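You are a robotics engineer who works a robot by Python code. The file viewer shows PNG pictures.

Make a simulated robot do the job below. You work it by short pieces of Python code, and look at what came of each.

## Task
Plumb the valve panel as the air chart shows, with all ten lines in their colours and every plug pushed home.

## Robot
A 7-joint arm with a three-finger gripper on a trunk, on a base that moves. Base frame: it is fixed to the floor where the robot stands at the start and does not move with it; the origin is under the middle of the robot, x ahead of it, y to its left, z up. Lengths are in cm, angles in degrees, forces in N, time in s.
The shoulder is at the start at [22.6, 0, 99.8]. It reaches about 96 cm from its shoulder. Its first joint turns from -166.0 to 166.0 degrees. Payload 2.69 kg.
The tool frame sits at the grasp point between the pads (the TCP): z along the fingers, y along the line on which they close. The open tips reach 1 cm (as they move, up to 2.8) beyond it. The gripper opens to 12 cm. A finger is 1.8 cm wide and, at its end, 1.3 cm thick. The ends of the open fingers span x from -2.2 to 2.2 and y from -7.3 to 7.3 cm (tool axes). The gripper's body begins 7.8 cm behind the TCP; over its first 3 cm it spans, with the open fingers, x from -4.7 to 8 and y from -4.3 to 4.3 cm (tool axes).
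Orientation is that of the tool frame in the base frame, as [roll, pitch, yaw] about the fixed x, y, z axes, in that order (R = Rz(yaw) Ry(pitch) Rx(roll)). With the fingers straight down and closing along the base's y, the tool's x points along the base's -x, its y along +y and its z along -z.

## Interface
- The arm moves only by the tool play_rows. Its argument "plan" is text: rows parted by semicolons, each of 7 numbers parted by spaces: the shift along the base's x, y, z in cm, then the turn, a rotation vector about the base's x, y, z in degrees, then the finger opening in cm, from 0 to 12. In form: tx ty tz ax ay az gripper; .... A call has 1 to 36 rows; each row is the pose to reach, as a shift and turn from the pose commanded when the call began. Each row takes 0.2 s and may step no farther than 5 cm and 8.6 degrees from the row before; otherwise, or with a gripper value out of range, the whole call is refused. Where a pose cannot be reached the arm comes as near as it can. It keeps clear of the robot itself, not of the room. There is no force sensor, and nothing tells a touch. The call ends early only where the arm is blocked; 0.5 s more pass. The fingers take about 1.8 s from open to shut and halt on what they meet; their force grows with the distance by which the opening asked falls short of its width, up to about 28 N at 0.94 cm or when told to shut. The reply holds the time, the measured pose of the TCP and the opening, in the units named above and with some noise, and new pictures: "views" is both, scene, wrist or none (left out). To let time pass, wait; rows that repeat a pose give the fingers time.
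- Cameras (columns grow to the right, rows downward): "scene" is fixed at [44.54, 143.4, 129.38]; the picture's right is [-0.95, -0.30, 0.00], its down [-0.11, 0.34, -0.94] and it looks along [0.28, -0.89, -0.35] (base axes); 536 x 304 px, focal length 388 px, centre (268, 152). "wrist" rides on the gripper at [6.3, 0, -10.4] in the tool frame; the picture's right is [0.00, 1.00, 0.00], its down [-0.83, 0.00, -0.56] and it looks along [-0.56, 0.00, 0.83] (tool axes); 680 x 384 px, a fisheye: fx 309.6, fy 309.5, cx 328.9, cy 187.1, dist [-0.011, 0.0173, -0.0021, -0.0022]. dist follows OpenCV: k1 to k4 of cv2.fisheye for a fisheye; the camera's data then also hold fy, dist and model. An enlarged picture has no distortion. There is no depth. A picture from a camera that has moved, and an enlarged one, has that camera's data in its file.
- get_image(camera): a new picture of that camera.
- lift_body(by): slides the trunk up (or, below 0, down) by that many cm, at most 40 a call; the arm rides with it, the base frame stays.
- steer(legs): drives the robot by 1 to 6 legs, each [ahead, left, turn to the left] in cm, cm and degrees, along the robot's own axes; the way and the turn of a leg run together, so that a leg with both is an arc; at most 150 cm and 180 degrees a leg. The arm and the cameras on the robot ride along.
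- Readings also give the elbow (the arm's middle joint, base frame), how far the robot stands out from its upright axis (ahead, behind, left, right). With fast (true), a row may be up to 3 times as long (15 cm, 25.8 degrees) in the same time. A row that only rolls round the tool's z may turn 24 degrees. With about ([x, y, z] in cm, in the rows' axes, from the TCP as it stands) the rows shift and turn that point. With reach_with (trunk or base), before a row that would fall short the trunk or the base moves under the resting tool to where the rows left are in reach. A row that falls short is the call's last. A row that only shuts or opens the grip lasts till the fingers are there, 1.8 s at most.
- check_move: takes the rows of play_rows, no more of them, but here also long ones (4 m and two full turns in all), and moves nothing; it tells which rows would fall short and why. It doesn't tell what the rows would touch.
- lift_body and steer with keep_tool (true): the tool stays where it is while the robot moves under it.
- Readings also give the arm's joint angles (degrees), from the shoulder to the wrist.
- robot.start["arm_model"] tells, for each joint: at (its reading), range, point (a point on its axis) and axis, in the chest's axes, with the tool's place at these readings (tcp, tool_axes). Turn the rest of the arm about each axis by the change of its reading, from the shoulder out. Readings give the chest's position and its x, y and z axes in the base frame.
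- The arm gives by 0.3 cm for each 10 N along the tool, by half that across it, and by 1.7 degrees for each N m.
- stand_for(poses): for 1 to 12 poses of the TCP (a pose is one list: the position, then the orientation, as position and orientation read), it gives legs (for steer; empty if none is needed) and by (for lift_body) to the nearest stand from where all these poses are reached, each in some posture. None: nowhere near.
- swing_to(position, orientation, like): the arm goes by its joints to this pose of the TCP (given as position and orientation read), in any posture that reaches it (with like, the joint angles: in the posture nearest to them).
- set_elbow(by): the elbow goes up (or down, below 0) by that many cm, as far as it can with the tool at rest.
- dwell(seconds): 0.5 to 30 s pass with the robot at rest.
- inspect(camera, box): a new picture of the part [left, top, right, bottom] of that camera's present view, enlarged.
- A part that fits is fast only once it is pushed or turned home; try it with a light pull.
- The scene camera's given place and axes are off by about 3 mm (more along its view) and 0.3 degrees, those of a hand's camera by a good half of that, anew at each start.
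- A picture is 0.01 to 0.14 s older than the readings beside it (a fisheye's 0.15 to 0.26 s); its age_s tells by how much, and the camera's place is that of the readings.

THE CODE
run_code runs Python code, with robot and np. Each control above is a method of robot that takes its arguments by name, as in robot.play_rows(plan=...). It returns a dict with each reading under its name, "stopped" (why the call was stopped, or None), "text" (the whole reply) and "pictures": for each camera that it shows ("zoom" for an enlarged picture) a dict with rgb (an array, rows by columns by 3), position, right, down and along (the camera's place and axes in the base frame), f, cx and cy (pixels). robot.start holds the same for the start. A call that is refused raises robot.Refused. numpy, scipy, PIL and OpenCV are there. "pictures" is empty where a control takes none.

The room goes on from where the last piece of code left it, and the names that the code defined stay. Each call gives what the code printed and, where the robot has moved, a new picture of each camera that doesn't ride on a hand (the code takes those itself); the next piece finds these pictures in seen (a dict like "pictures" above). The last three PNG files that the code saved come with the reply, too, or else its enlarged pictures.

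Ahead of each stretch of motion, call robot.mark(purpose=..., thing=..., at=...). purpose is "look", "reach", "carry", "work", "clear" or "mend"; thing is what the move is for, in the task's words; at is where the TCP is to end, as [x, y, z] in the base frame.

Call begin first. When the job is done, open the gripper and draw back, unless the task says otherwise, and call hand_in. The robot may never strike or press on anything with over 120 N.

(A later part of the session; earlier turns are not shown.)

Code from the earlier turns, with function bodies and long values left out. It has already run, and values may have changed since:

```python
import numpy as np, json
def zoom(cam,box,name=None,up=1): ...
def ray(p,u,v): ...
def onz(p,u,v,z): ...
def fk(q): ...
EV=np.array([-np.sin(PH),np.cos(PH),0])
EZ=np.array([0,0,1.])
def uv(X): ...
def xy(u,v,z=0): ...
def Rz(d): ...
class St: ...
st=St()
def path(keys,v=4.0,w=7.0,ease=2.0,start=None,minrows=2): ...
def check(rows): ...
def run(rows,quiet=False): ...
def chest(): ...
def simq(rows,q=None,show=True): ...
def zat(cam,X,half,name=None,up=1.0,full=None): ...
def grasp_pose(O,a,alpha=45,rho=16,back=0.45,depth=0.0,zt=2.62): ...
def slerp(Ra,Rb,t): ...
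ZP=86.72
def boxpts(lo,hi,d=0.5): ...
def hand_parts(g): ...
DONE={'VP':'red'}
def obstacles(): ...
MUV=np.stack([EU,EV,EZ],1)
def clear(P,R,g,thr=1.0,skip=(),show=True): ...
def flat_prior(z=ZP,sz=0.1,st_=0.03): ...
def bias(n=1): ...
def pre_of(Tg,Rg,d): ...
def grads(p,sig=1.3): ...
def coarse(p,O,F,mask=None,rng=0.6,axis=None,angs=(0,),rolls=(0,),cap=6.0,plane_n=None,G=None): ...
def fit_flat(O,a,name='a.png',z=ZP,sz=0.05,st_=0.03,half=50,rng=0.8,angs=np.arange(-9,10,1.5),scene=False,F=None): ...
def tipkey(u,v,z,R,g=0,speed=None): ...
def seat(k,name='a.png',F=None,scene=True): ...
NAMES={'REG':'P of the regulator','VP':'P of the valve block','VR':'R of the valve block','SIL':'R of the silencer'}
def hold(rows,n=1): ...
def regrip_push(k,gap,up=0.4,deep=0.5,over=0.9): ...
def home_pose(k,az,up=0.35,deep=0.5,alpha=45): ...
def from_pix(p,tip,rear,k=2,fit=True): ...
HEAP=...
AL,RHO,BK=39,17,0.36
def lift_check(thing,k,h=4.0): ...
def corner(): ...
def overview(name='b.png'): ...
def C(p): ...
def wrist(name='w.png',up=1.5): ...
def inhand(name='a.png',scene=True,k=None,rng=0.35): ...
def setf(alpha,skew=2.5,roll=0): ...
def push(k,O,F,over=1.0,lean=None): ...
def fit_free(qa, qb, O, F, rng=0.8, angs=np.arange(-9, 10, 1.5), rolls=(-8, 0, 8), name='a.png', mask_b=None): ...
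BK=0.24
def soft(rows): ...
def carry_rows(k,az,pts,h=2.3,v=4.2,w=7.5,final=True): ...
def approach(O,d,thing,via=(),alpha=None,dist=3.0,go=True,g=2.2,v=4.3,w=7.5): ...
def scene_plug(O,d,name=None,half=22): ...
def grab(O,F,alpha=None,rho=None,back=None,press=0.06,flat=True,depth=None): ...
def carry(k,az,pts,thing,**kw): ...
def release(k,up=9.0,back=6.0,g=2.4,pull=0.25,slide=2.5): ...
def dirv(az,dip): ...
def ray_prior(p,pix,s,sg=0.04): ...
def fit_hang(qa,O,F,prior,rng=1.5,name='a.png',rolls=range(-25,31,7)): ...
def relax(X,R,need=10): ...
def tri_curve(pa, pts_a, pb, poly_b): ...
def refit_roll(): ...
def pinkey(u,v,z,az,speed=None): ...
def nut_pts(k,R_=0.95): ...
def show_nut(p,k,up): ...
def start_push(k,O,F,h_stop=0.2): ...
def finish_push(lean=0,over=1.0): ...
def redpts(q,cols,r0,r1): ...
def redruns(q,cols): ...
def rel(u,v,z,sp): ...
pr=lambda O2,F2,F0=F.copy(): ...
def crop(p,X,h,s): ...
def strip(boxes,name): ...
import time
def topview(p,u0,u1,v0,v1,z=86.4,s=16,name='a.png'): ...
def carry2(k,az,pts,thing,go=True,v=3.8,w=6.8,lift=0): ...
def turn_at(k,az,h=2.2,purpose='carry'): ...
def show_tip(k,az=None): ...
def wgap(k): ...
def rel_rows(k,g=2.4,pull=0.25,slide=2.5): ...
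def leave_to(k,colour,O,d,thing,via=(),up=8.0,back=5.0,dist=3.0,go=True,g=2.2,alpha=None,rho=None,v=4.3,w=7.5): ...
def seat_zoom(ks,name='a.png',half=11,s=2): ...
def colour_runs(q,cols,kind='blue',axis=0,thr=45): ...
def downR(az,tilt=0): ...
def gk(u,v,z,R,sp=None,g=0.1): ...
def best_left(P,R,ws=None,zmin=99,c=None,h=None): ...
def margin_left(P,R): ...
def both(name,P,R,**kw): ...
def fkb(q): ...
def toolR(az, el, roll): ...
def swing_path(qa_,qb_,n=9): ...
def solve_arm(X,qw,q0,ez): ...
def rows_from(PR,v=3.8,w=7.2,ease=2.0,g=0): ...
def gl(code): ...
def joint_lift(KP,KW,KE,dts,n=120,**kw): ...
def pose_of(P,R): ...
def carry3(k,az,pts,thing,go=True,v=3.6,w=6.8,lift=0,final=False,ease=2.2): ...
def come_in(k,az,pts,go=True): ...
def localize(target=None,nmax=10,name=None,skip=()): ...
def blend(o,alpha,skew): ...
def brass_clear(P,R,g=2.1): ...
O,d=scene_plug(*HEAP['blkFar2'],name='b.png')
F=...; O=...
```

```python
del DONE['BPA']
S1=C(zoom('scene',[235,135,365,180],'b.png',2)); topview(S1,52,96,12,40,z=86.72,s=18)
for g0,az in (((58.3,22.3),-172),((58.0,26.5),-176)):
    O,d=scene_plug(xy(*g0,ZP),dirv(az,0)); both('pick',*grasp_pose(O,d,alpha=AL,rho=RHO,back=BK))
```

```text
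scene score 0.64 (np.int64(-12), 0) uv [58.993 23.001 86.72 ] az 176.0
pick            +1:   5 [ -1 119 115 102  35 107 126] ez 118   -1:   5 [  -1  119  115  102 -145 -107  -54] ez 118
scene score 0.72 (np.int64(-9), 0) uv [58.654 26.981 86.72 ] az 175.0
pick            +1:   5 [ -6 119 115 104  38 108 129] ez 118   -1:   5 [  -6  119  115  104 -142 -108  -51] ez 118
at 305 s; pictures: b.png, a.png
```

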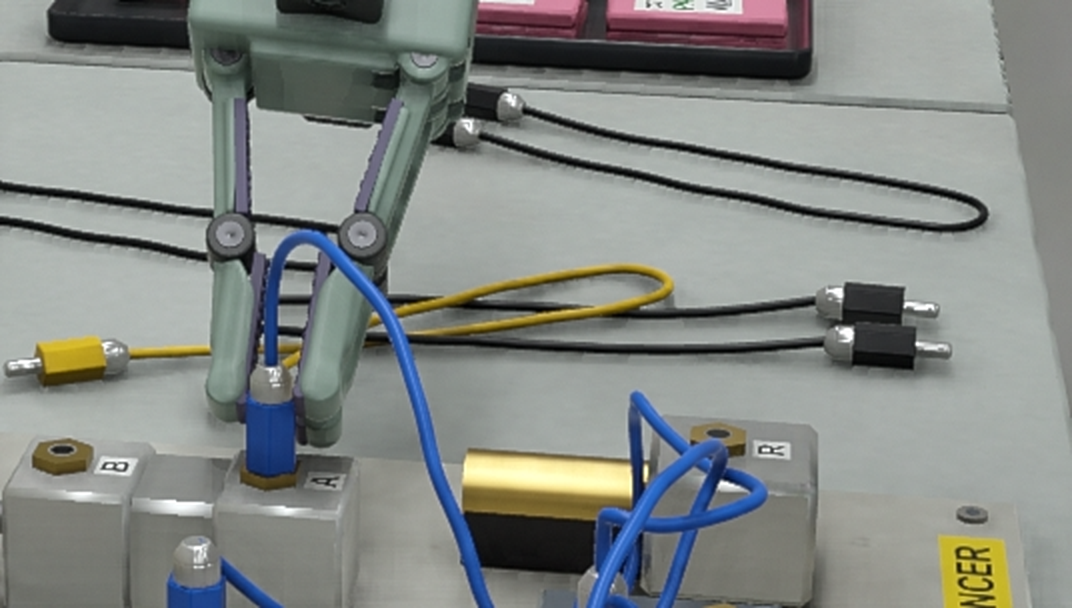

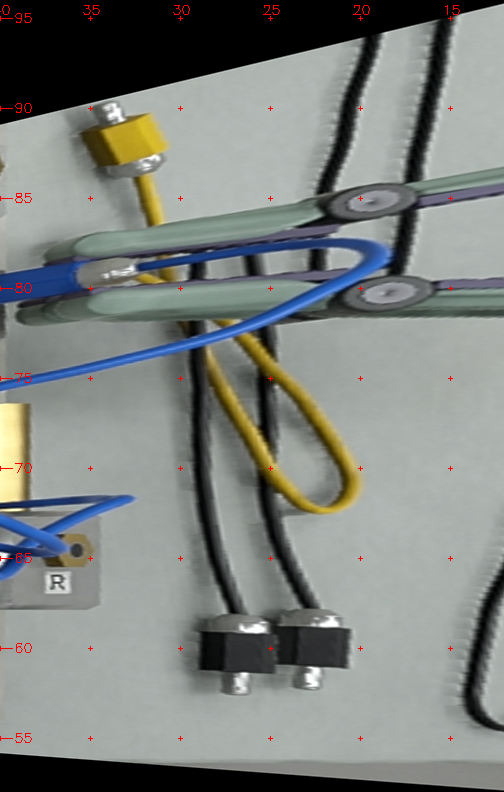

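```python
Tg,Rg=grasp_pose(O,d,alpha=AL,rho=RHO,back=BK)
for dd in (0,3,6,9): both(str(dd),pre_of(Tg,Rg,dd),Rg)
print(leave_to('BPA','blue',O,d,'black line plug',via=[(xy(70,33,102),0.45)],go=False))
```

```text
0               +1:   5 [ -6 119 115 104  38 108 129] ez 118   -1:   5 [  -6  119  115  104 -142 -108  -51] ez 118
3               +1:   3 [ -5 120 113 101  36 111 129] ez 119   -1:   3 [  -5  120  113  101 -144 -111  -51] ez 119
6               +1:   0 [ -4 122 112  98  34 114 129] ez 120   -1:   0 [  -4  122  112   98 -146 -114  -51] ez 120
9               +1: none   -1: none
clearance {}
pick margin 3.2
33 rows: would fall short: row 22, 23, 24, 25, 26, 27 (row 22: joint 2, 6 at its end (1 is at the shoulder); short by 1.3 cm and 7.0 degrees; another posture of the arm reaches the last pose; with reach_with the robot looks for a place from which the rows are in reach)
0 [ -31.  107.   89.  106.  -73. -110. -128.] 0.0 [ 39.  61. 113.]
6 [ -31.  109.   88.  106.  -75. -111. -128.] 0.0 [ 39.  60. 114.]
12 [ -26.  119.   82.  102.  -95. -114. -119.] 0.0 [ 41.  57. 120.]
18 [ -22.  123.   86.  101. -124. -115.  -94.] 0.0 [ 42.  55. 122.]
24 [  -7.  124.  104.   94. -145. -115.  -63.] 1.07 [ 48.  50. 122.]
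30 [  -4.  122.  115.  101. -145. -111.  -50.] 0.0 [ 50.  50. 120.]
32 [  -4.  122.  115.  101. -145. -111.  -50.] 0.0 [ 50.  50. 120.]
elbow min z 113.2 end q [  -4.  122.  115.  101. -145. -111.  -50.]
False
at 305 s; pictures: scene
```

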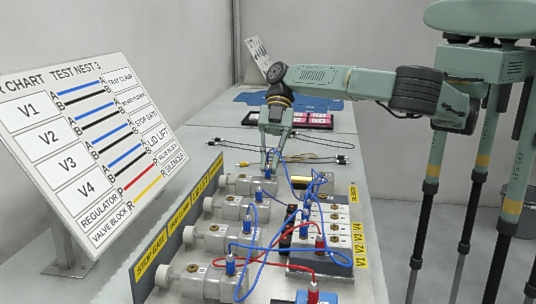

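```python
def leave_to(k,colour,O,d,thing,via=(),up=8.0,back=5.0,dist=3.0,go=True,g=2.2,alpha=None,rho=None,v=4.3,w=7.5,pre=(6,0.97),gopen=2.4,vias=None):
    """let go of the plug in port k and flow on to the next plug; via: (pos, fraction or rotation)"""
    r0,P0,hdir=rel_rows(k,g=gopen); alpha=AL if alpha is None else alpha; rho=RHO if rho is None else rho
    Tg,Rg=grasp_pose(O,d,alpha=alpha,rho=rho,back=BK); clear(Tg,Rg,2.2,thr=0.8,skip=('bench',)); print('pick margin',round(margin_left(Tg,Rg),1))
    rot=lambda t: slerp(st.Ral,Rg,t) if np.isscalar(t) else t
    k0=[(P0+2.5*EZ-2.5*hdir,st.Ral,gopen,1.6),(P0+up*EZ-back*hdir,st.Ral,gopen,3.0)]
    keys=k0+[(p,rot(t),g) for p,t in via]
    last=keys[-1][1]; keys+=[(pre_of(Tg,Rg,dist+pre[0]),rot(pre[1]) if not via or np.isscalar(via[-1][1]) else slerp(last,Rg,pre[1]),g),(pre_of(Tg,Rg,dist),Rg,g,2.5)]
    r1=soft(path(keys,v=v,w=w,ease=1.8,start=(P0,st.Ral,gopen))); ok=check(r0+r1); o=simq(r0+r1,show=not ok); print('elbow min z',round(min(x[2][2] for x in o),1),'end q',np.round(o[-1][0]))
    DONE[k]=colour; bad={}
    for p,R,g_ in r1[4::1]: bad.update(clear(p,R,g_,thr=0.6,show=False))
    if bad: print('path passes close to',bad)
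    if ok and go and not bad:
        robot.mark(purpose='clear',thing='plug in port '+NAMES[k],at=[float(x) for x in P0]); run(r0)
        robot.mark(purpose='reach',thing=thing,at=[float(x) for x in Tg]); run(r1); return True
    return False
if leave_to('BPA','blue',O,d,'black line plug',via=[(xy(71,33,100),0.4)],up=6.5,back=7,pre=(4,0.8)):
    O,F=fit_flat(O,d,rng=1.4,angs=np.arange(-14,15,2)); wrist('w.png')
```

```text
clearance {}
pick margin 3.2
31 rows: every row is in reach
elbow min z 113.2 end q [  -7.  115.  107.  101. -142. -115.  -56.]
t 306.8 pos [70.1  59.97 95.02] err [0.063 0.036 0.031] rot err [0.149 0.044 0.048] gap 2.38 
  q [ -31.1  109.2   88.8  105.9  -74.7 -109.8 -128.1] elbow [39.11, 60.7, 114.43] stopped None
t 311.9 pos [58.65 34.25 91.53] err [-0.003  0.07  -0.088] rot err [ 0.113 -0.282 -0.284] gap 2.29 
  q [  -7.9  114.7  106.   101.4 -141.4 -115.4  -56.7] elbow [49.87, 52.52, 116.51] stopped None
fit O [53.793 35.205 86.731] axis [-0.992 -0.121  0.026] q [(59, 88, 0.005)] {}
score 0.54 (np.int64(4), 0) uv [58.425 26.826 86.731] az 178.4 moved [-0.204 -0.188  0.011]
at 312 s; pictures: scene, a.png, w.png
```

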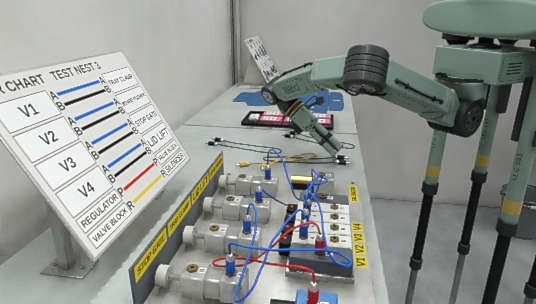

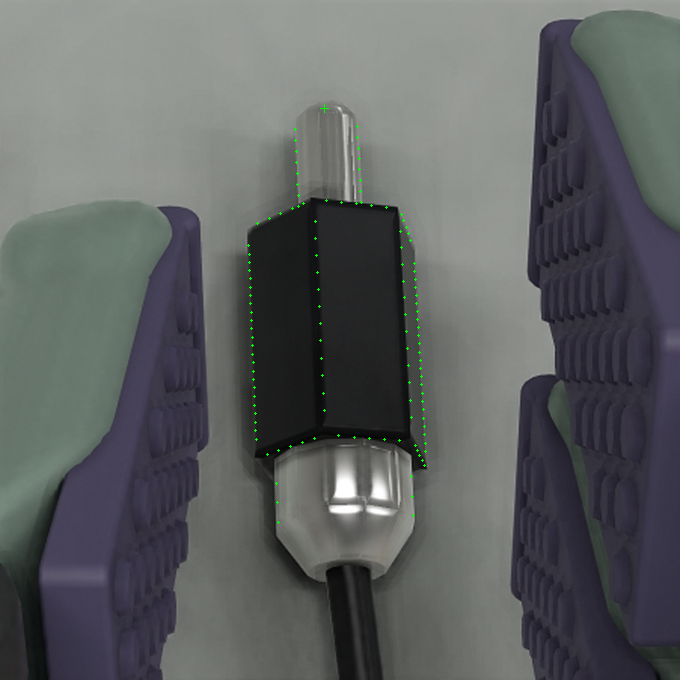

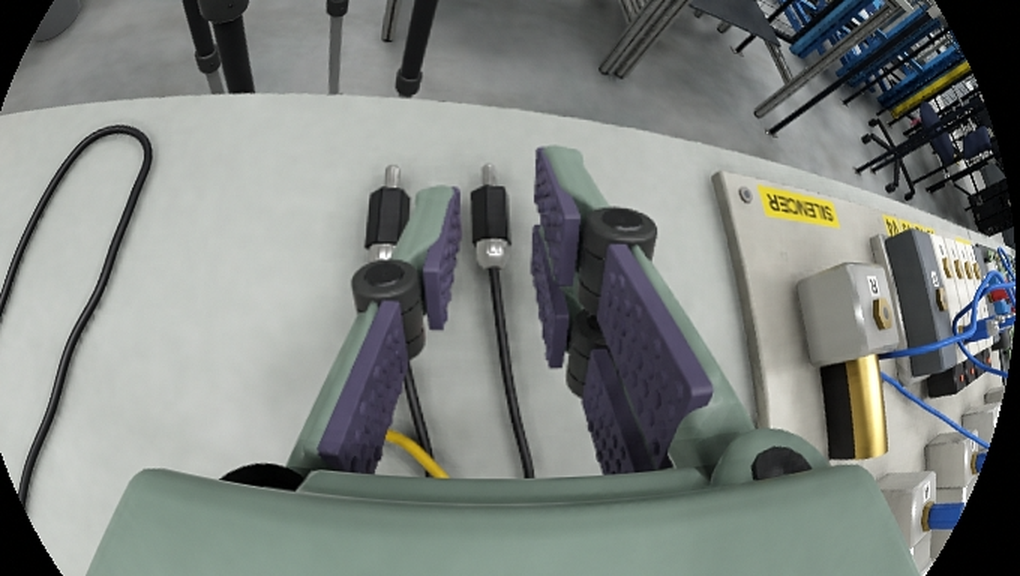

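```python
print(grab(O,F))
```

```text
clearance {}
to [57.282 34.927 89.005] depth -0.04 bias [-0.162 -0.012  0.066]
t 314.1 pos [57.33 34.94 89.11] err [-0.114  0.001  0.171] rot err [ 0.01   0.113 -0.077] gap 1.43 
  q [ -10.   113.3  108.4  103.5 -140.8 -111.9  -57.9] elbow [49.08, 53.53, 115.98] stopped None
wrist score 0.61 (np.float64(-3.0), 5)
in tool: front [0.347 0.084 4.003] alpha 41.1 skew 0.1 roll 30.2
in tool: front [0.347 0.084 4.003] alpha 41.1 skew 0.1 roll 30.2
leading fingertip below the hex face by 0.35
True
at 314 s; pictures: scene, a.png
```

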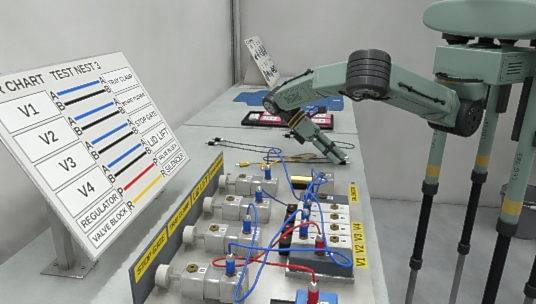

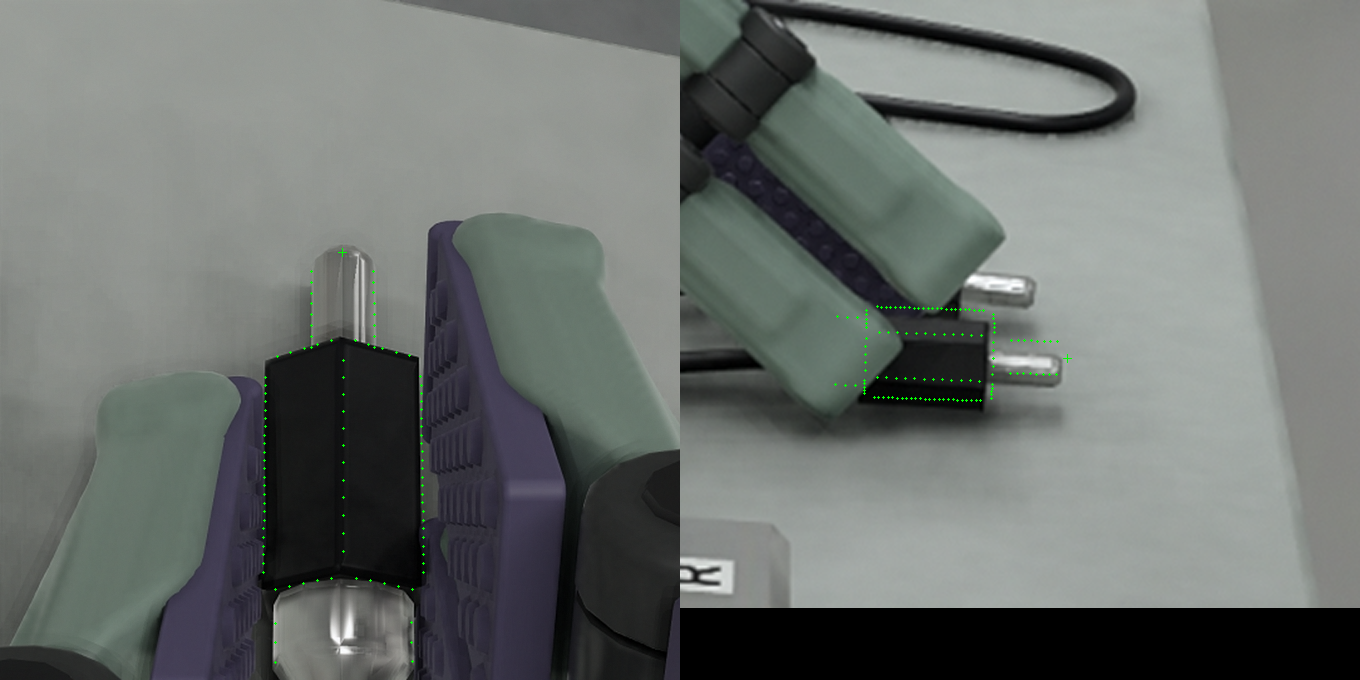

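```python
Rm=toolR(-5,-48,165); Rt=toolR(-12,-2,150); O0=uv(st.CP+st.CR@st.o)
keys=[tipkey(O0[0]+0.8,O0[1],O0[2]+3,slerp(st.CR,Rm,0.08),speed=2.0),tipkey(63,28,100,slerp(st.CR,Rm,0.5)),tipkey(71,29,114,Rm),tipkey(77,29,128,slerp(Rm,Rt,0.8)),tipkey(79,29,137,Rt,speed=2.8)]
for k_ in keys: both('',k_[0],k_[1]); print('    pin',np.round(uv(k_[1]@st.f[:,2]),2))
rows=path(keys,v=3.4,w=7.0,ease=2.2); ok=check(rows); o=simq(rows)
```

```text
+1:   5 [-13 118 103 106  40 110 124] ez 119   -1:   5 [ -13  118  103  106 -140 -110  -56] ez 119
    pin [-0.99  0.06 -0.09]
                +1:   5 [-34 118  64 119  55 107 127] ez 121   -1:   5 [ -34  118   64  119 -125 -107  -53] ez 121
    pin [-0.7   0.22 -0.68]
                +1:  17 [-42 104  36 125  79  97 143] ez 114   -1:  17 [ -42  104   36  125 -101  -97  -37] ez 114
    pin [ 0.05  0.17 -0.98]
                +1:  16 [-58 107  37 128  97  58 156] ez 115   -1:  18 [-29  89  24 128 -69 -91 -16] ez 105
    pin [ 0.67  0.19 -0.72]
                +1:  10 [-56 111  37 119  98  50 162] ez 118   -1:  28 [-22  92  20 119 -63 -87  -6] ez 107
    pin [ 0.79  0.17 -0.59]
26 rows: every row is in reach
0 [ -11.  114.  107.  104. -140. -112.  -58.] 0.0 [ 49.  53. 116.]
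5 [ -25.  120.   80.  114. -132. -109.  -55.] 0.0 [ 41.  56. 121.]
10 [ -41.  118.   53.  121. -120. -103.  -47.] 0.0 [ 32.  59. 121.]
15 [ -49.  109.   38.  124. -105.  -90.  -34.] 0.0 [ 28.  62. 117.]
20 [-49. 101.  34. 129. -82. -73. -24.] 0.0 [ 27.  64. 112.]
25 [-44. 103.  32. 118. -75. -64. -15.] 0.0 [ 30.  63. 114.]
25 [-44. 103.  32. 118. -75. -64. -15.] 0.0 [ 30.  63. 114.]
at 314 s; pictures: scene
```

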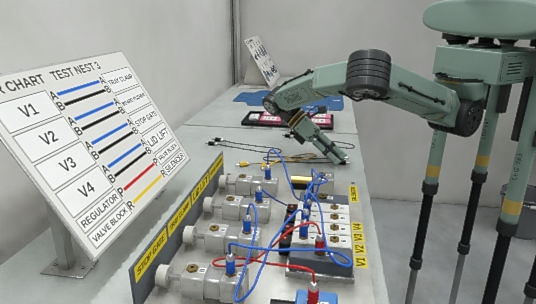

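```python
robot.mark(purpose='carry',thing='black line, out of the heap, to port '+NAMES['V3B'],at=[float(x) for x in keys[-1][0]])
run(rows); time.sleep(1.0); zoom('scene',[120,0,440,181],'b.png',2); wrist('w.png');
```

```text
t 319.9 pos [ 69.72  40.43 137.56] err [-0.098  0.025  0.162] rot err [0.238 0.255 0.064] gap 1.43 
  q [-40.6 102.1  29.8 117.6 -74.2 -67.8 -13.4] elbow [31.85, 63.03, 112.73] stopped None
at 322 s; pictures: scene, b.png, w.png
```

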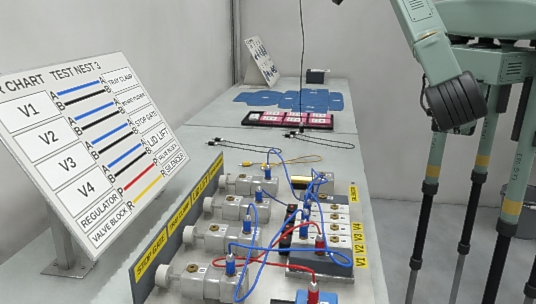

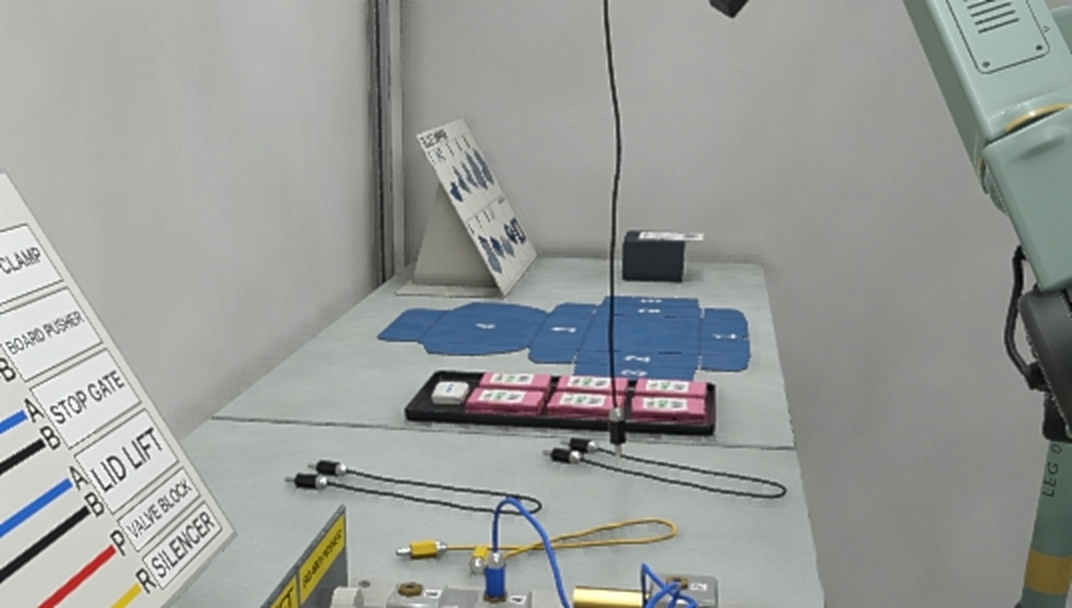

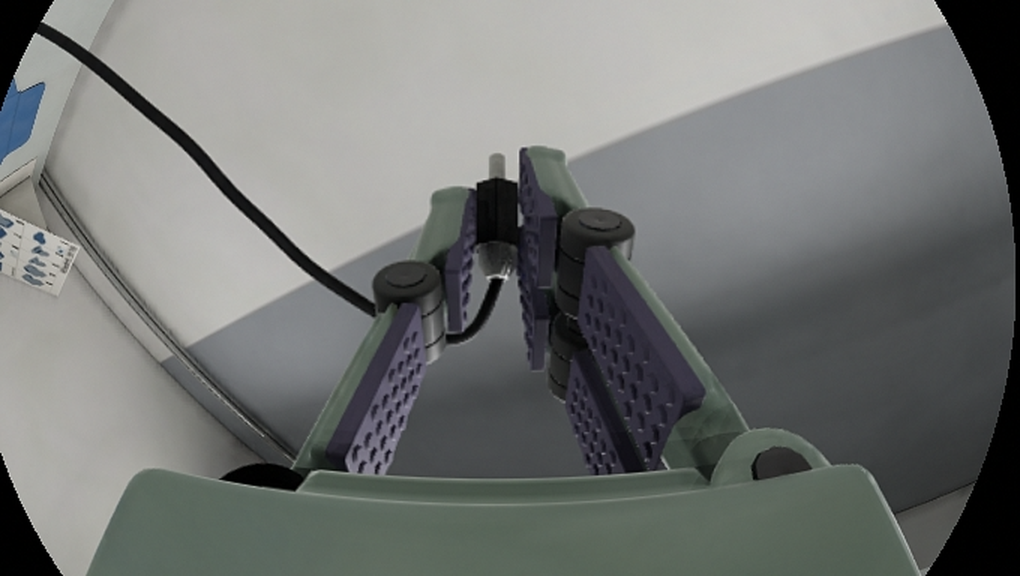

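```python
S1=C(zoom('scene',[230,118,360,192],'b.png',2)); topview(S1,54,94,14,44,z=86.4,s=18)
def on_v(p,px,py,v):
    o,dd=ray(p,px,py); return o+dd*(v-o@EV)/(dd@EV)
m=S1['rgb'][:110].astype(int).sum(2)<130; ys,xs=np.where(m[30:95,270:340]); print(xs.mean()+270,ys.max()+30)
for v_ in (24,26): print(uv(on_v(S1,xs.mean()+270,ys.max()+30,v_)))
print('O',uv(st.T+st.R@st.o),'stub',uv(st.T+st.R@(st.o-5.6*st.f[:,2])))
```

```text
300.36278059377264 94
[71.76  24.    91.808]
[71.64  26.    92.488]
O [ 79.02   28.916 137.094] stub [ 74.642  27.957 140.45 ]
at 324 s; pictures: b.png, a.png
```

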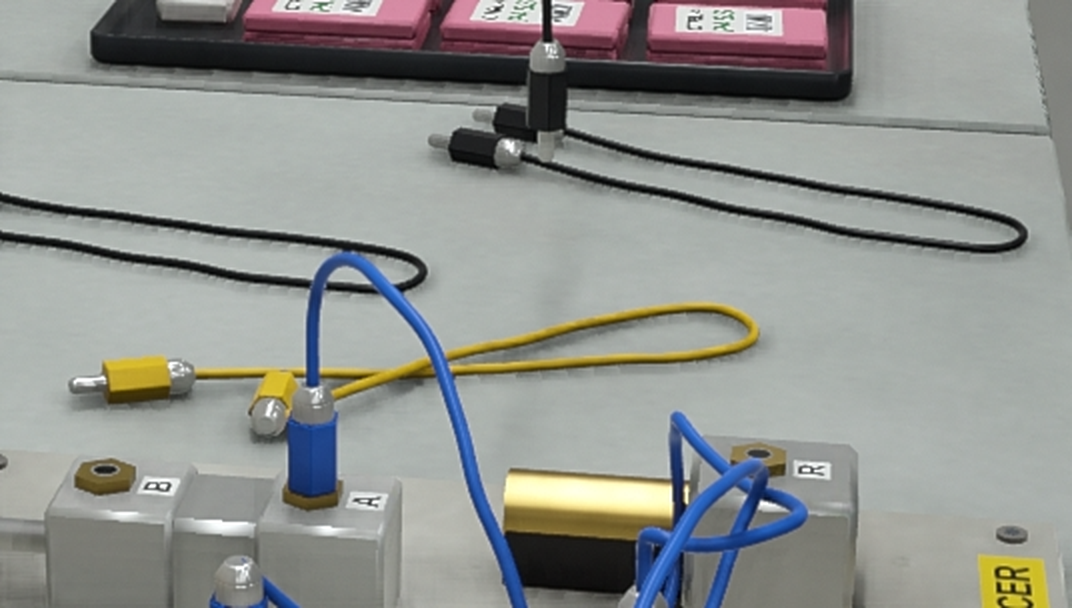

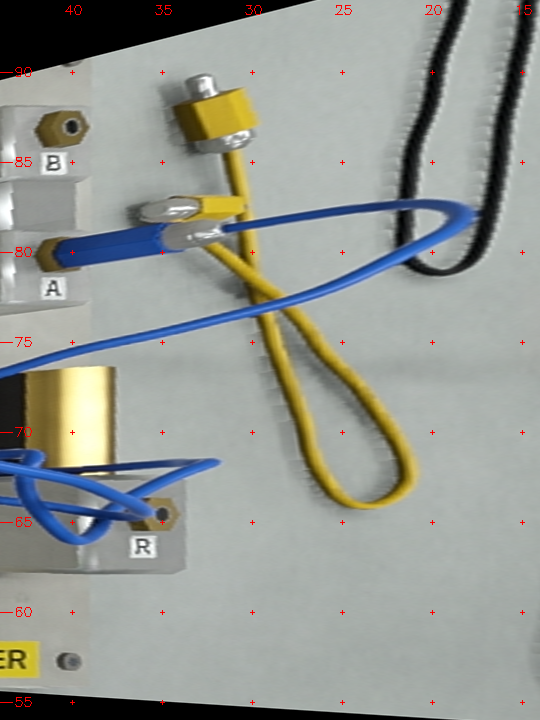

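```python
if carry3('V3B',5,[(76.3,32.5,132.5,0.03,2.2),(75,34,128.5,0.08,2.0),(72.5,42,123,0.25,3.0),(68.5,54,115.5,0.55),(64.3,63.5,107,0.85),(62.6,67,99.5,1.0)],'black line',final=True):
    O,F=inhand(k='V3B'); corner(); overview('b.png'); wrist('w.png')
```

```text
27 rows: every row is in reach
elbow min z 89.3 end q [-77.  65.  48. 114. -83. -95.   5.]
clearance {'finger/block': 0.16, 'finger/nutV3B': 0.71}
t 329.8 pos [49.4  75.02 96.96] err [-0.085 -0.073 -0.017] rot err [ 0.147 -0.205 -0.353] gap 1.39 
  q [-77.1  64.8  48.4 113.9 -82.8 -95.1   5.3] elbow [11.64, 59.13, 89.16] stopped None
localize {'V3B': (0.001, 0.57), 'V4B': (0.007, 0.54), 'V2B': (0.001, 0.53), 'V1B': (0.003, 0.52), 'VR': (0.023, 0.5), 'SIL': (0.02, 0.39), 'BPB': (0.047, 0.39)} 
  shift uv [-0.023 -0.08  -0.046] turn [-0.05   0.205  0.084]
wrist score 0.61 (np.float64(0.0), 0)
in tool: front [0.352 0.083 4.017] alpha 41.7 skew 0.1 roll 29.2
wrist only: tip-hole [ 0.098 -0.04   0.973]
scene score 0.72 slide 0.03 tip -2.0 weight 46.1
fit O [51.894 75.709 93.719] axis [ 0.033  0.01  -0.999] q [(41, 72, 0.007), (29, 88, 0.005)] {}
in tool: front [0.331 0.088 4.016] alpha 39.3 skew 0.1 roll 29.3
tip-hole [ 0.166 -0.027  0.988] tilt [1.97  0.303]
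leading fingertip below the hex face by 0.29
at 330 s; pictures: scene, a.png, b.png, w.png
```

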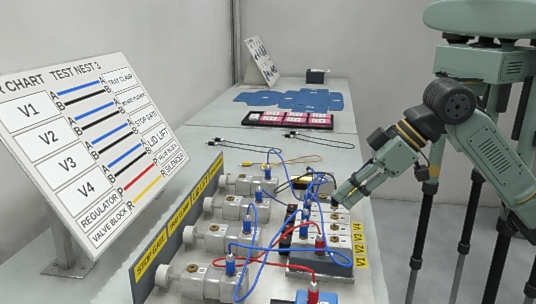

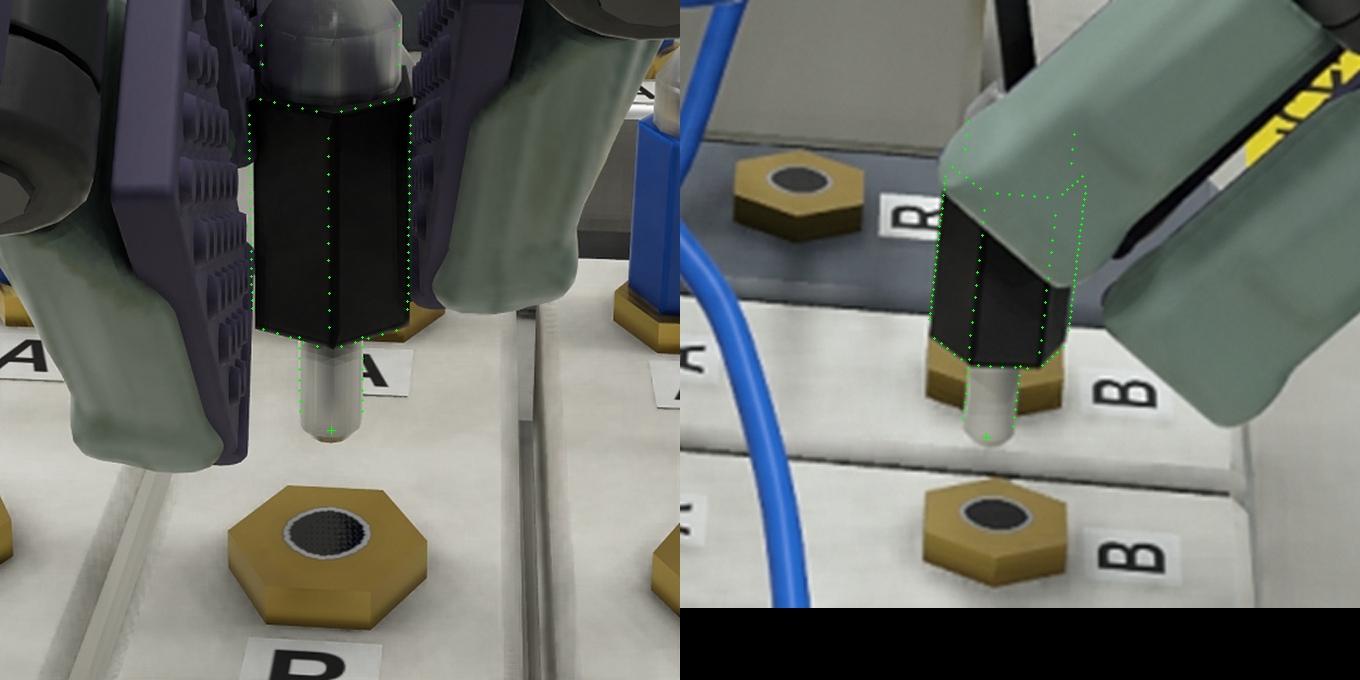

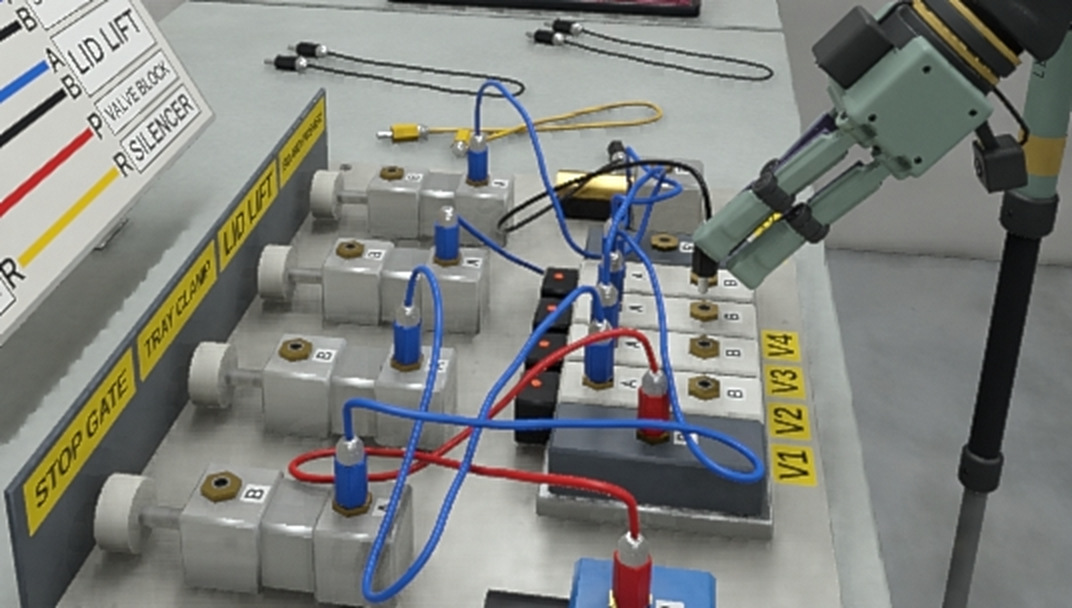

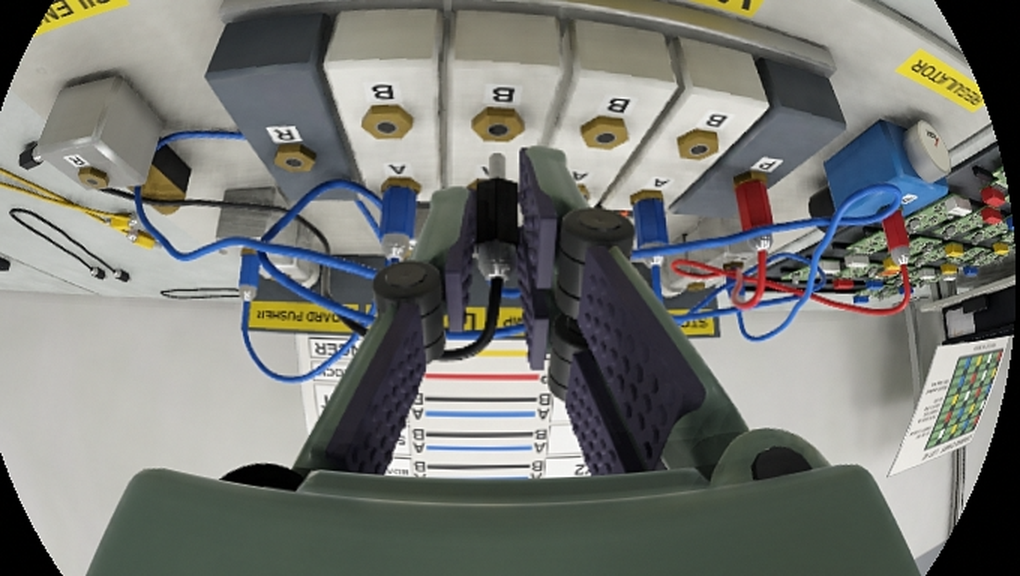

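```python
push('V3B',O,F,over=1.1); seat('V3B',name='b.png'); seat_zoom(['V3B','V1A']); print(st.gap)
Sy=C(zat('scene',xy(69,35,87),21,'w.png',2))
```

```text
leading fingertip below the hex face by 0.29
t 332.7 pos [49.42 75.06 94.68] err [-0.059 -0.084  1.   ] rot err [ 0.627 -1.315  0.107] gap 1.39 
  q [-78.   62.2  50.4 115.  -80.4 -95.    6.1] elbow [11.65, 58.69, 87.72] stopped None
front by hand [-0.163 -0.059 -0.028]
scene gap -0.13 score 0.69 roll -8
1.39
at 333 s; pictures: scene, b.png, a.png, w.png
```

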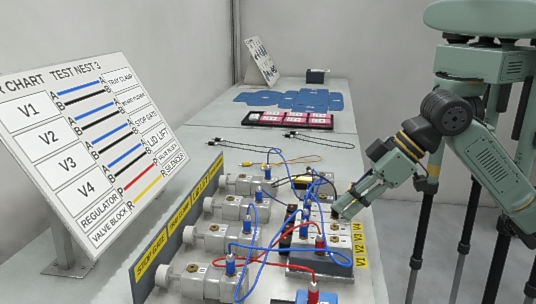

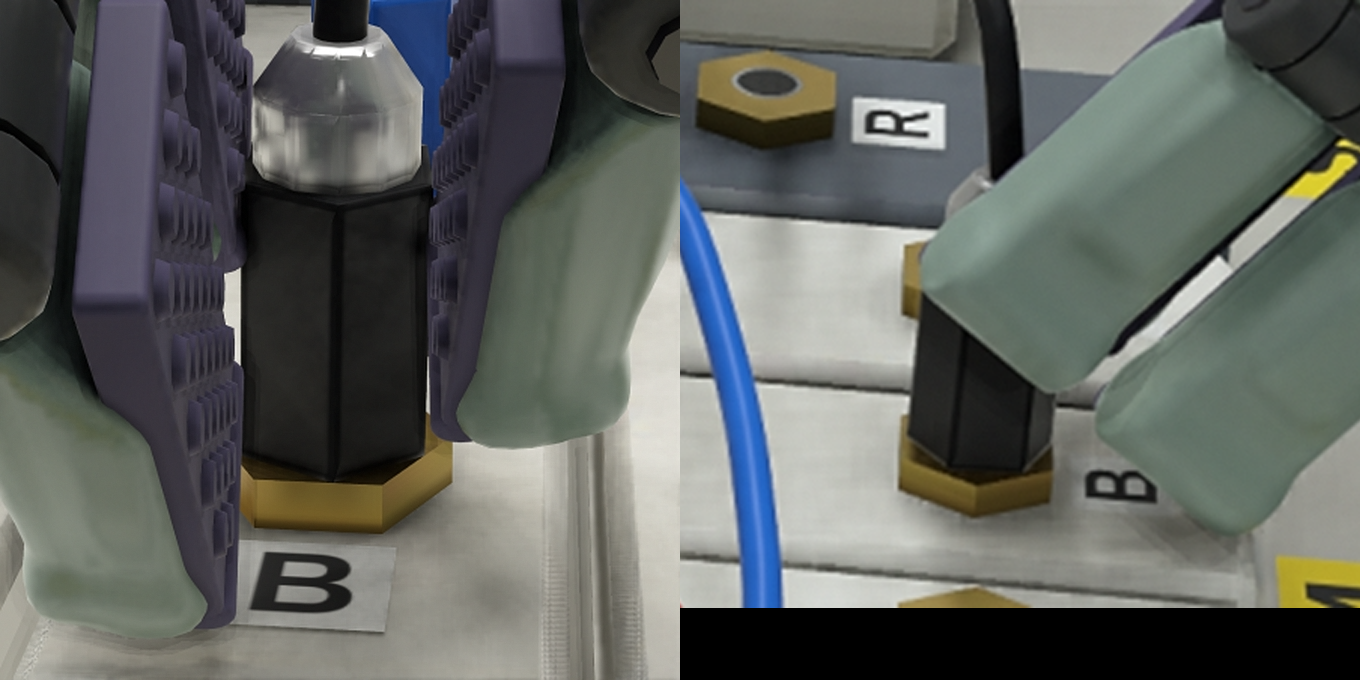

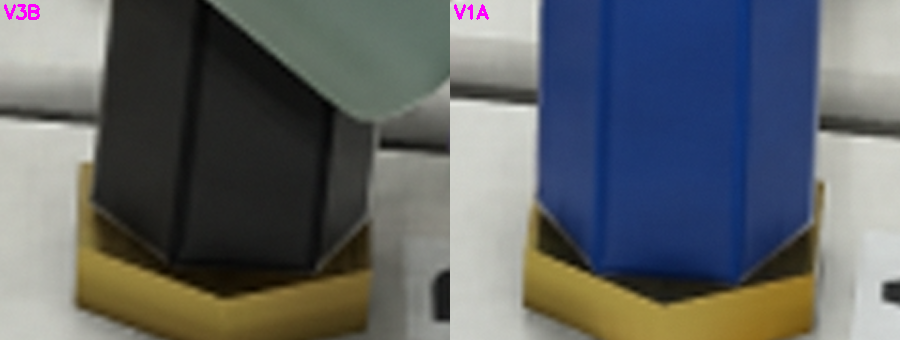

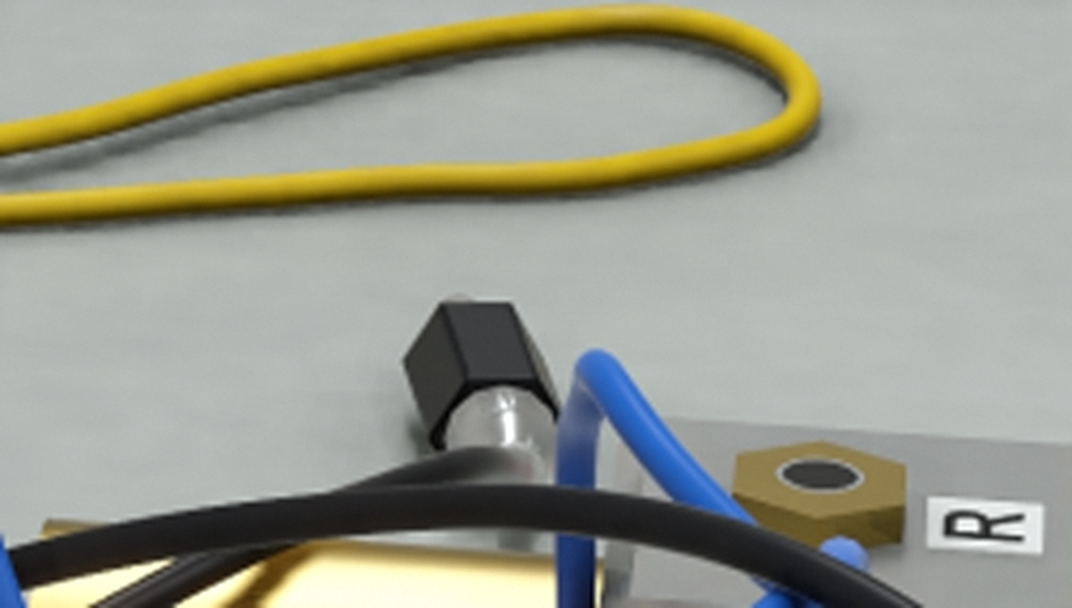

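```python
def arm_clear(rows,q=None,show=True):
    o=simq(rows,q=q,show=False); worst={}; c,h=chest(); Rb=Rz(h); OB=obstacles()
    for q_,e,_ in o[::2]+[o[-1]]:
        pp_,RR,ps,axs=fk(q_); S,E,W=c+Rb@ps[1],c+Rb@ps[3],c+Rb@ps[5]
        for n,X,r in (('elbow',E[None],7.5),('upper',np.linspace(S,E,10),6.0),('fore',np.linspace(E,W,14),5.2)):
            X=X@MUV
            for k,(lo,hi) in OB.items():
                dd=np.linalg.norm(np.clip(np.maximum(lo-X,X-hi),0,None),axis=1).min()-r
                if dd<2.0: worst[n+'/'+k]=min(round(float(dd),1),worst.get(n+'/'+k,9))
    if show: print('arm clearance',worst,'end elbow',np.round(uv(o[-1][2])))
    return worst
def plan_leave(k,O,d,via=(),up=8.0,back=5.0,dist=3.0,g=2.2,alpha=None,rho=None,v=4.3,w=7.5,pre=(6,0.97),gopen=2.4):
    r0,P0,hdir=rel_rows(k,g=gopen); alpha=AL if alpha is None else alpha; rho=RHO if rho is None else rho
    Tg,Rg=grasp_pose(O,d,alpha=alpha,rho=rho,back=BK); clear(Tg,Rg,2.2,thr=0.8,skip=('bench',)); print('pick margin',round(margin_left(Tg,Rg),1))
    rot=lambda t: slerp(st.Ral,Rg,t) if np.isscalar(t) else t
    keys=[(P0+2.5*EZ-2.5*hdir,st.Ral,gopen,1.6),(P0+up*EZ-back*hdir,st.Ral,gopen,3.0)]+[(p,rot(t),g) for p,t in via]
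    last=keys[-1][1]; keys+=[(pre_of(Tg,Rg,dist+pre[0]),rot(pre[1]) if not via or np.isscalar(via[-1][1]) else slerp(last,Rg,pre[1]),g),(pre_of(Tg,Rg,dist),Rg,g,2.5)]
    r1=soft(path(keys,v=v,w=w,ease=1.8,start=(P0,st.Ral,gopen))); return r0,r1,Tg,Rg
O=onz(Sy,232,180,ZP); d=dirv(-78,0); print(uv(O))
r0,r1,Tg,Rg=plan_leave('V3B',O,d,via=[(xy(62,56,109),0.3),(xy(67,44,104),0.75)],up=9,back=4)
check(r0+r1); arm_clear(r0+r1+[(Tg,Rg,2)]); simq(r0+r1);
```

```text
[69.398 33.257 86.72 ]
clearance {'body/brass': 0.38, 'box/silencer': -0.6, 'box/brass': -0.6, 'box/nutSIL': -0.05}
pick margin 21.3
36 rows: every row is in reach
arm clearance {} end elbow [34. 60. 97.]
0 [-78.  63.  51. 114. -80. -96.   6.] 0.01 [12. 59. 88.]
7 [-78.  64.  49. 115. -83. -97.   5.] 0.0 [11. 59. 89.]
14 [ -70.   90.   45.  106. -101. -108.  -31.] 0.0 [ 15.  63. 105.]
21 [ -57.  101.   59.   96. -126. -110.  -82.] 0.0 [ 23.  64. 111.]
28 [ -50.   91.   72.   92. -139.  -99. -121.] 0.0 [ 28.  65. 104.]
35 [ -53.   83.   79.  100. -137.  -90. -127.] 0.0 [26. 65. 99.]
35 [ -53.   83.   79.  100. -137.  -90. -127.] 0.0 [26. 65. 99.]
at 333 s; pictures: scene
```

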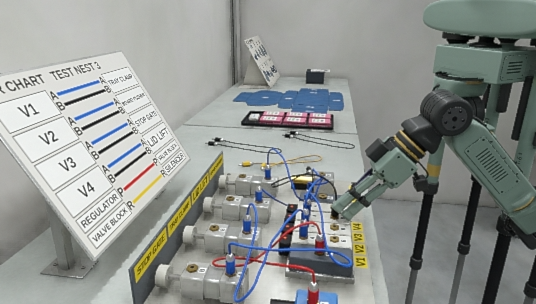

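```python
_clear0=globals().get('_clear0',clear)
def clear(P,R,g,thr=1.0,skip=(),show=True):
    out=_clear0(P,R,g,thr=thr,skip=tuple(skip)+('brass',),show=False)
    for n,Q in hand_parts(g).items():
        X=(Q@R.T+P)@MUV; rad=np.hypot(X[:,1]-46.85,X[:,2]-89.05)-1.25; du=np.maximum(np.maximum(67.2-X[:,0],X[:,0]-72.8),0); dd=np.where(du>0,np.hypot(du,np.maximum(rad,0)),rad).min()
        if dd<thr: out[n+'/brass']=round(float(dd),2)
    if show: print('clearance',out)
    return out
def grip_options(O,a,alphas=(39,41,43,45),dazs=(0,-4,-8,4,8),rho=None,need=0.55,show=True):
    az0=np.degrees(np.arctan2(*uv(a)[1::-1])); res=[]
    for al in alphas:
        for dz in dazs:
            a2=dirv(az0+dz,0); O2=O-1.3*a+1.3*a2; Tg,Rg=grasp_pose(O2,a2,alpha=al,rho=RHO if rho is None else rho,back=BK,depth=-0.04)
            c=clear(Tg,Rg,2.2,thr=1.5,skip=('bench',),show=False); m=min(list(c.values())+[1.5])
            res.append((min(m,need)*10-0.12*(al-39)-0.06*abs(dz),al,dz,m,c,O2,a2))
    res.sort(key=lambda t:-t[0])
    if show:
        for r in res[:4]: print('alpha',r[1],'turn',r[2],r[3],r[4])
    return res[0][1],res[0][5],res[0][6],res[0][3]
al,O2,a2,m=grip_options(O,d,dazs=(0,-4,-8,-12,4))
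```

```text
alpha 45 turn -4 0.66 {'box/silencer': 0.66, 'box/nutSIL': 1.17, 'box/brass': 0.67}
alpha 45 turn -8 0.75 {'box/silencer': 0.97, 'box/brass': 0.75}
alpha 45 turn -12 0.87 {'box/brass': 0.87}
alpha 43 turn -12 0.51 {'box/silencer': 1.4, 'box/brass': 0.51}
at 333 s; pictures: none, as the robot has not moved
```

```python
def leave_to(k,colour,O,d,thing,go=True,**kw):
    r0,r1,Tg,Rg=plan_leave(k,O,d,**kw); ok=check(r0+r1); A=arm_clear(r0+r1+[(Tg,Rg,2)])
    if not ok: simq(r0+r1)
    DONE[k]=colour; bad={}
    for p,R,g_ in r1[4:]:
        for kk,vv in clear(p,R,g_,thr=0.6,show=False).items(): bad[kk]=min(vv,bad.get(kk,9))
    if bad: print('path passes close to',bad)
    if ok and go and not bad and min(list(A.values())+[9])>0.5:
        robot.mark(purpose='clear',thing='plug in port '+NAMES[k],at=[float(x) for x in r0[-1][0]]); run(r0)
        robot.mark(purpose='reach',thing=thing,at=[float(x) for x in Tg]); run(r1); return True
    return False
if leave_to('V3B','black',O2,a2,'other plug of the black line',via=[(xy(62,56,109),0.3),(xy(67,44,104),0.75)],up=9,back=4,alpha=45):
    O,F=fit_flat(O,d,rng=1.4,angs=np.arange(-14,15,2)); wrist('w.png'); overview('b.png')
```

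```text
clearance {'box/silencer': 0.63, 'box/brass': 0.64}
pick margin 25.0
35 rows: every row is in reach
arm clearance {} end elbow [37. 60. 99.]
t 334.3 pos [49.56 75.13 95.01] err [ 0.081 -0.014 -0.02 ] rot err [-0.23  -0.083 -0.136] gap 2.42 
  q [-76.9  63.8  50.  113.7 -81.2 -96.3   5.3] elbow [12.27, 58.73, 88.46] stopped None
t 340.1 pos [63.86 47.45 91.8 ] err [-0.103 -0.018 -0.053] rot err [ 0.361 -0.104 -0.28 ] gap 2.23 
  q [ -50.4   96.6   88.1   98.7 -143.8  -86.4 -117.8] elbow [27.68, 64.5, 106.85] stopped None
fit O [63.595 42.794 86.736] axis [ 0.357 -0.933  0.033] q [(59, 88, 0.003)] {}
score 0.63 (np.int64(0), 0) uv [69.245 32.876 86.736] az -77.6 moved [-0.095 -0.4    0.016]
at 340 s; pictures: scene, a.png, w.png, b.png
```

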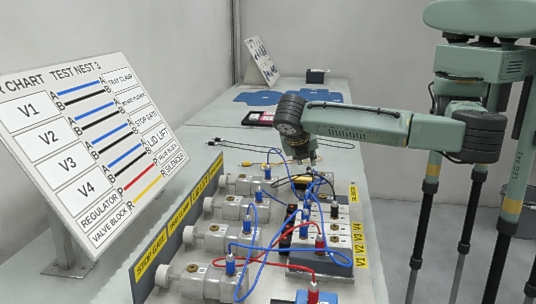

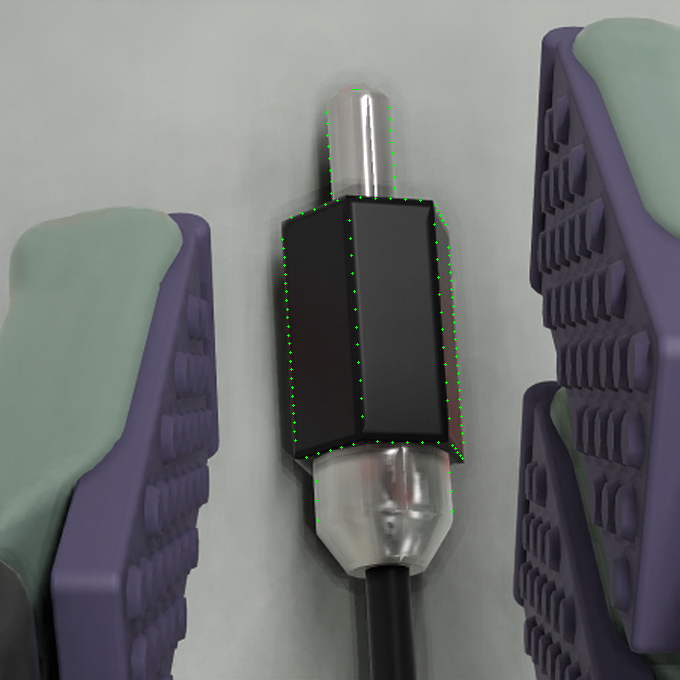

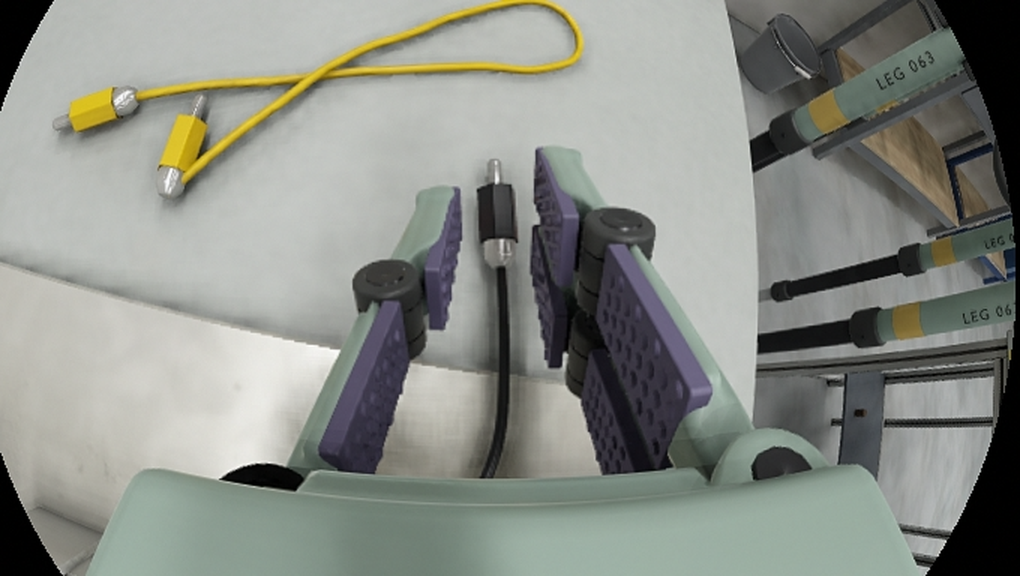

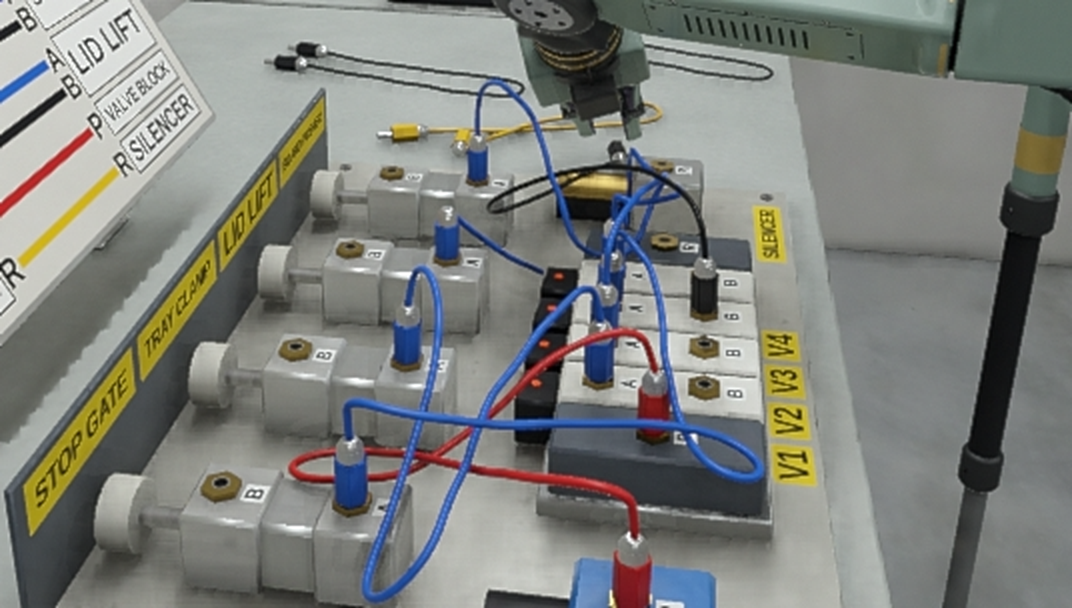

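```python
S1=C(zoom('scene',[268,156,334,194],'b.png',2))
```

```text
at 340 s; pictures: b.png
```

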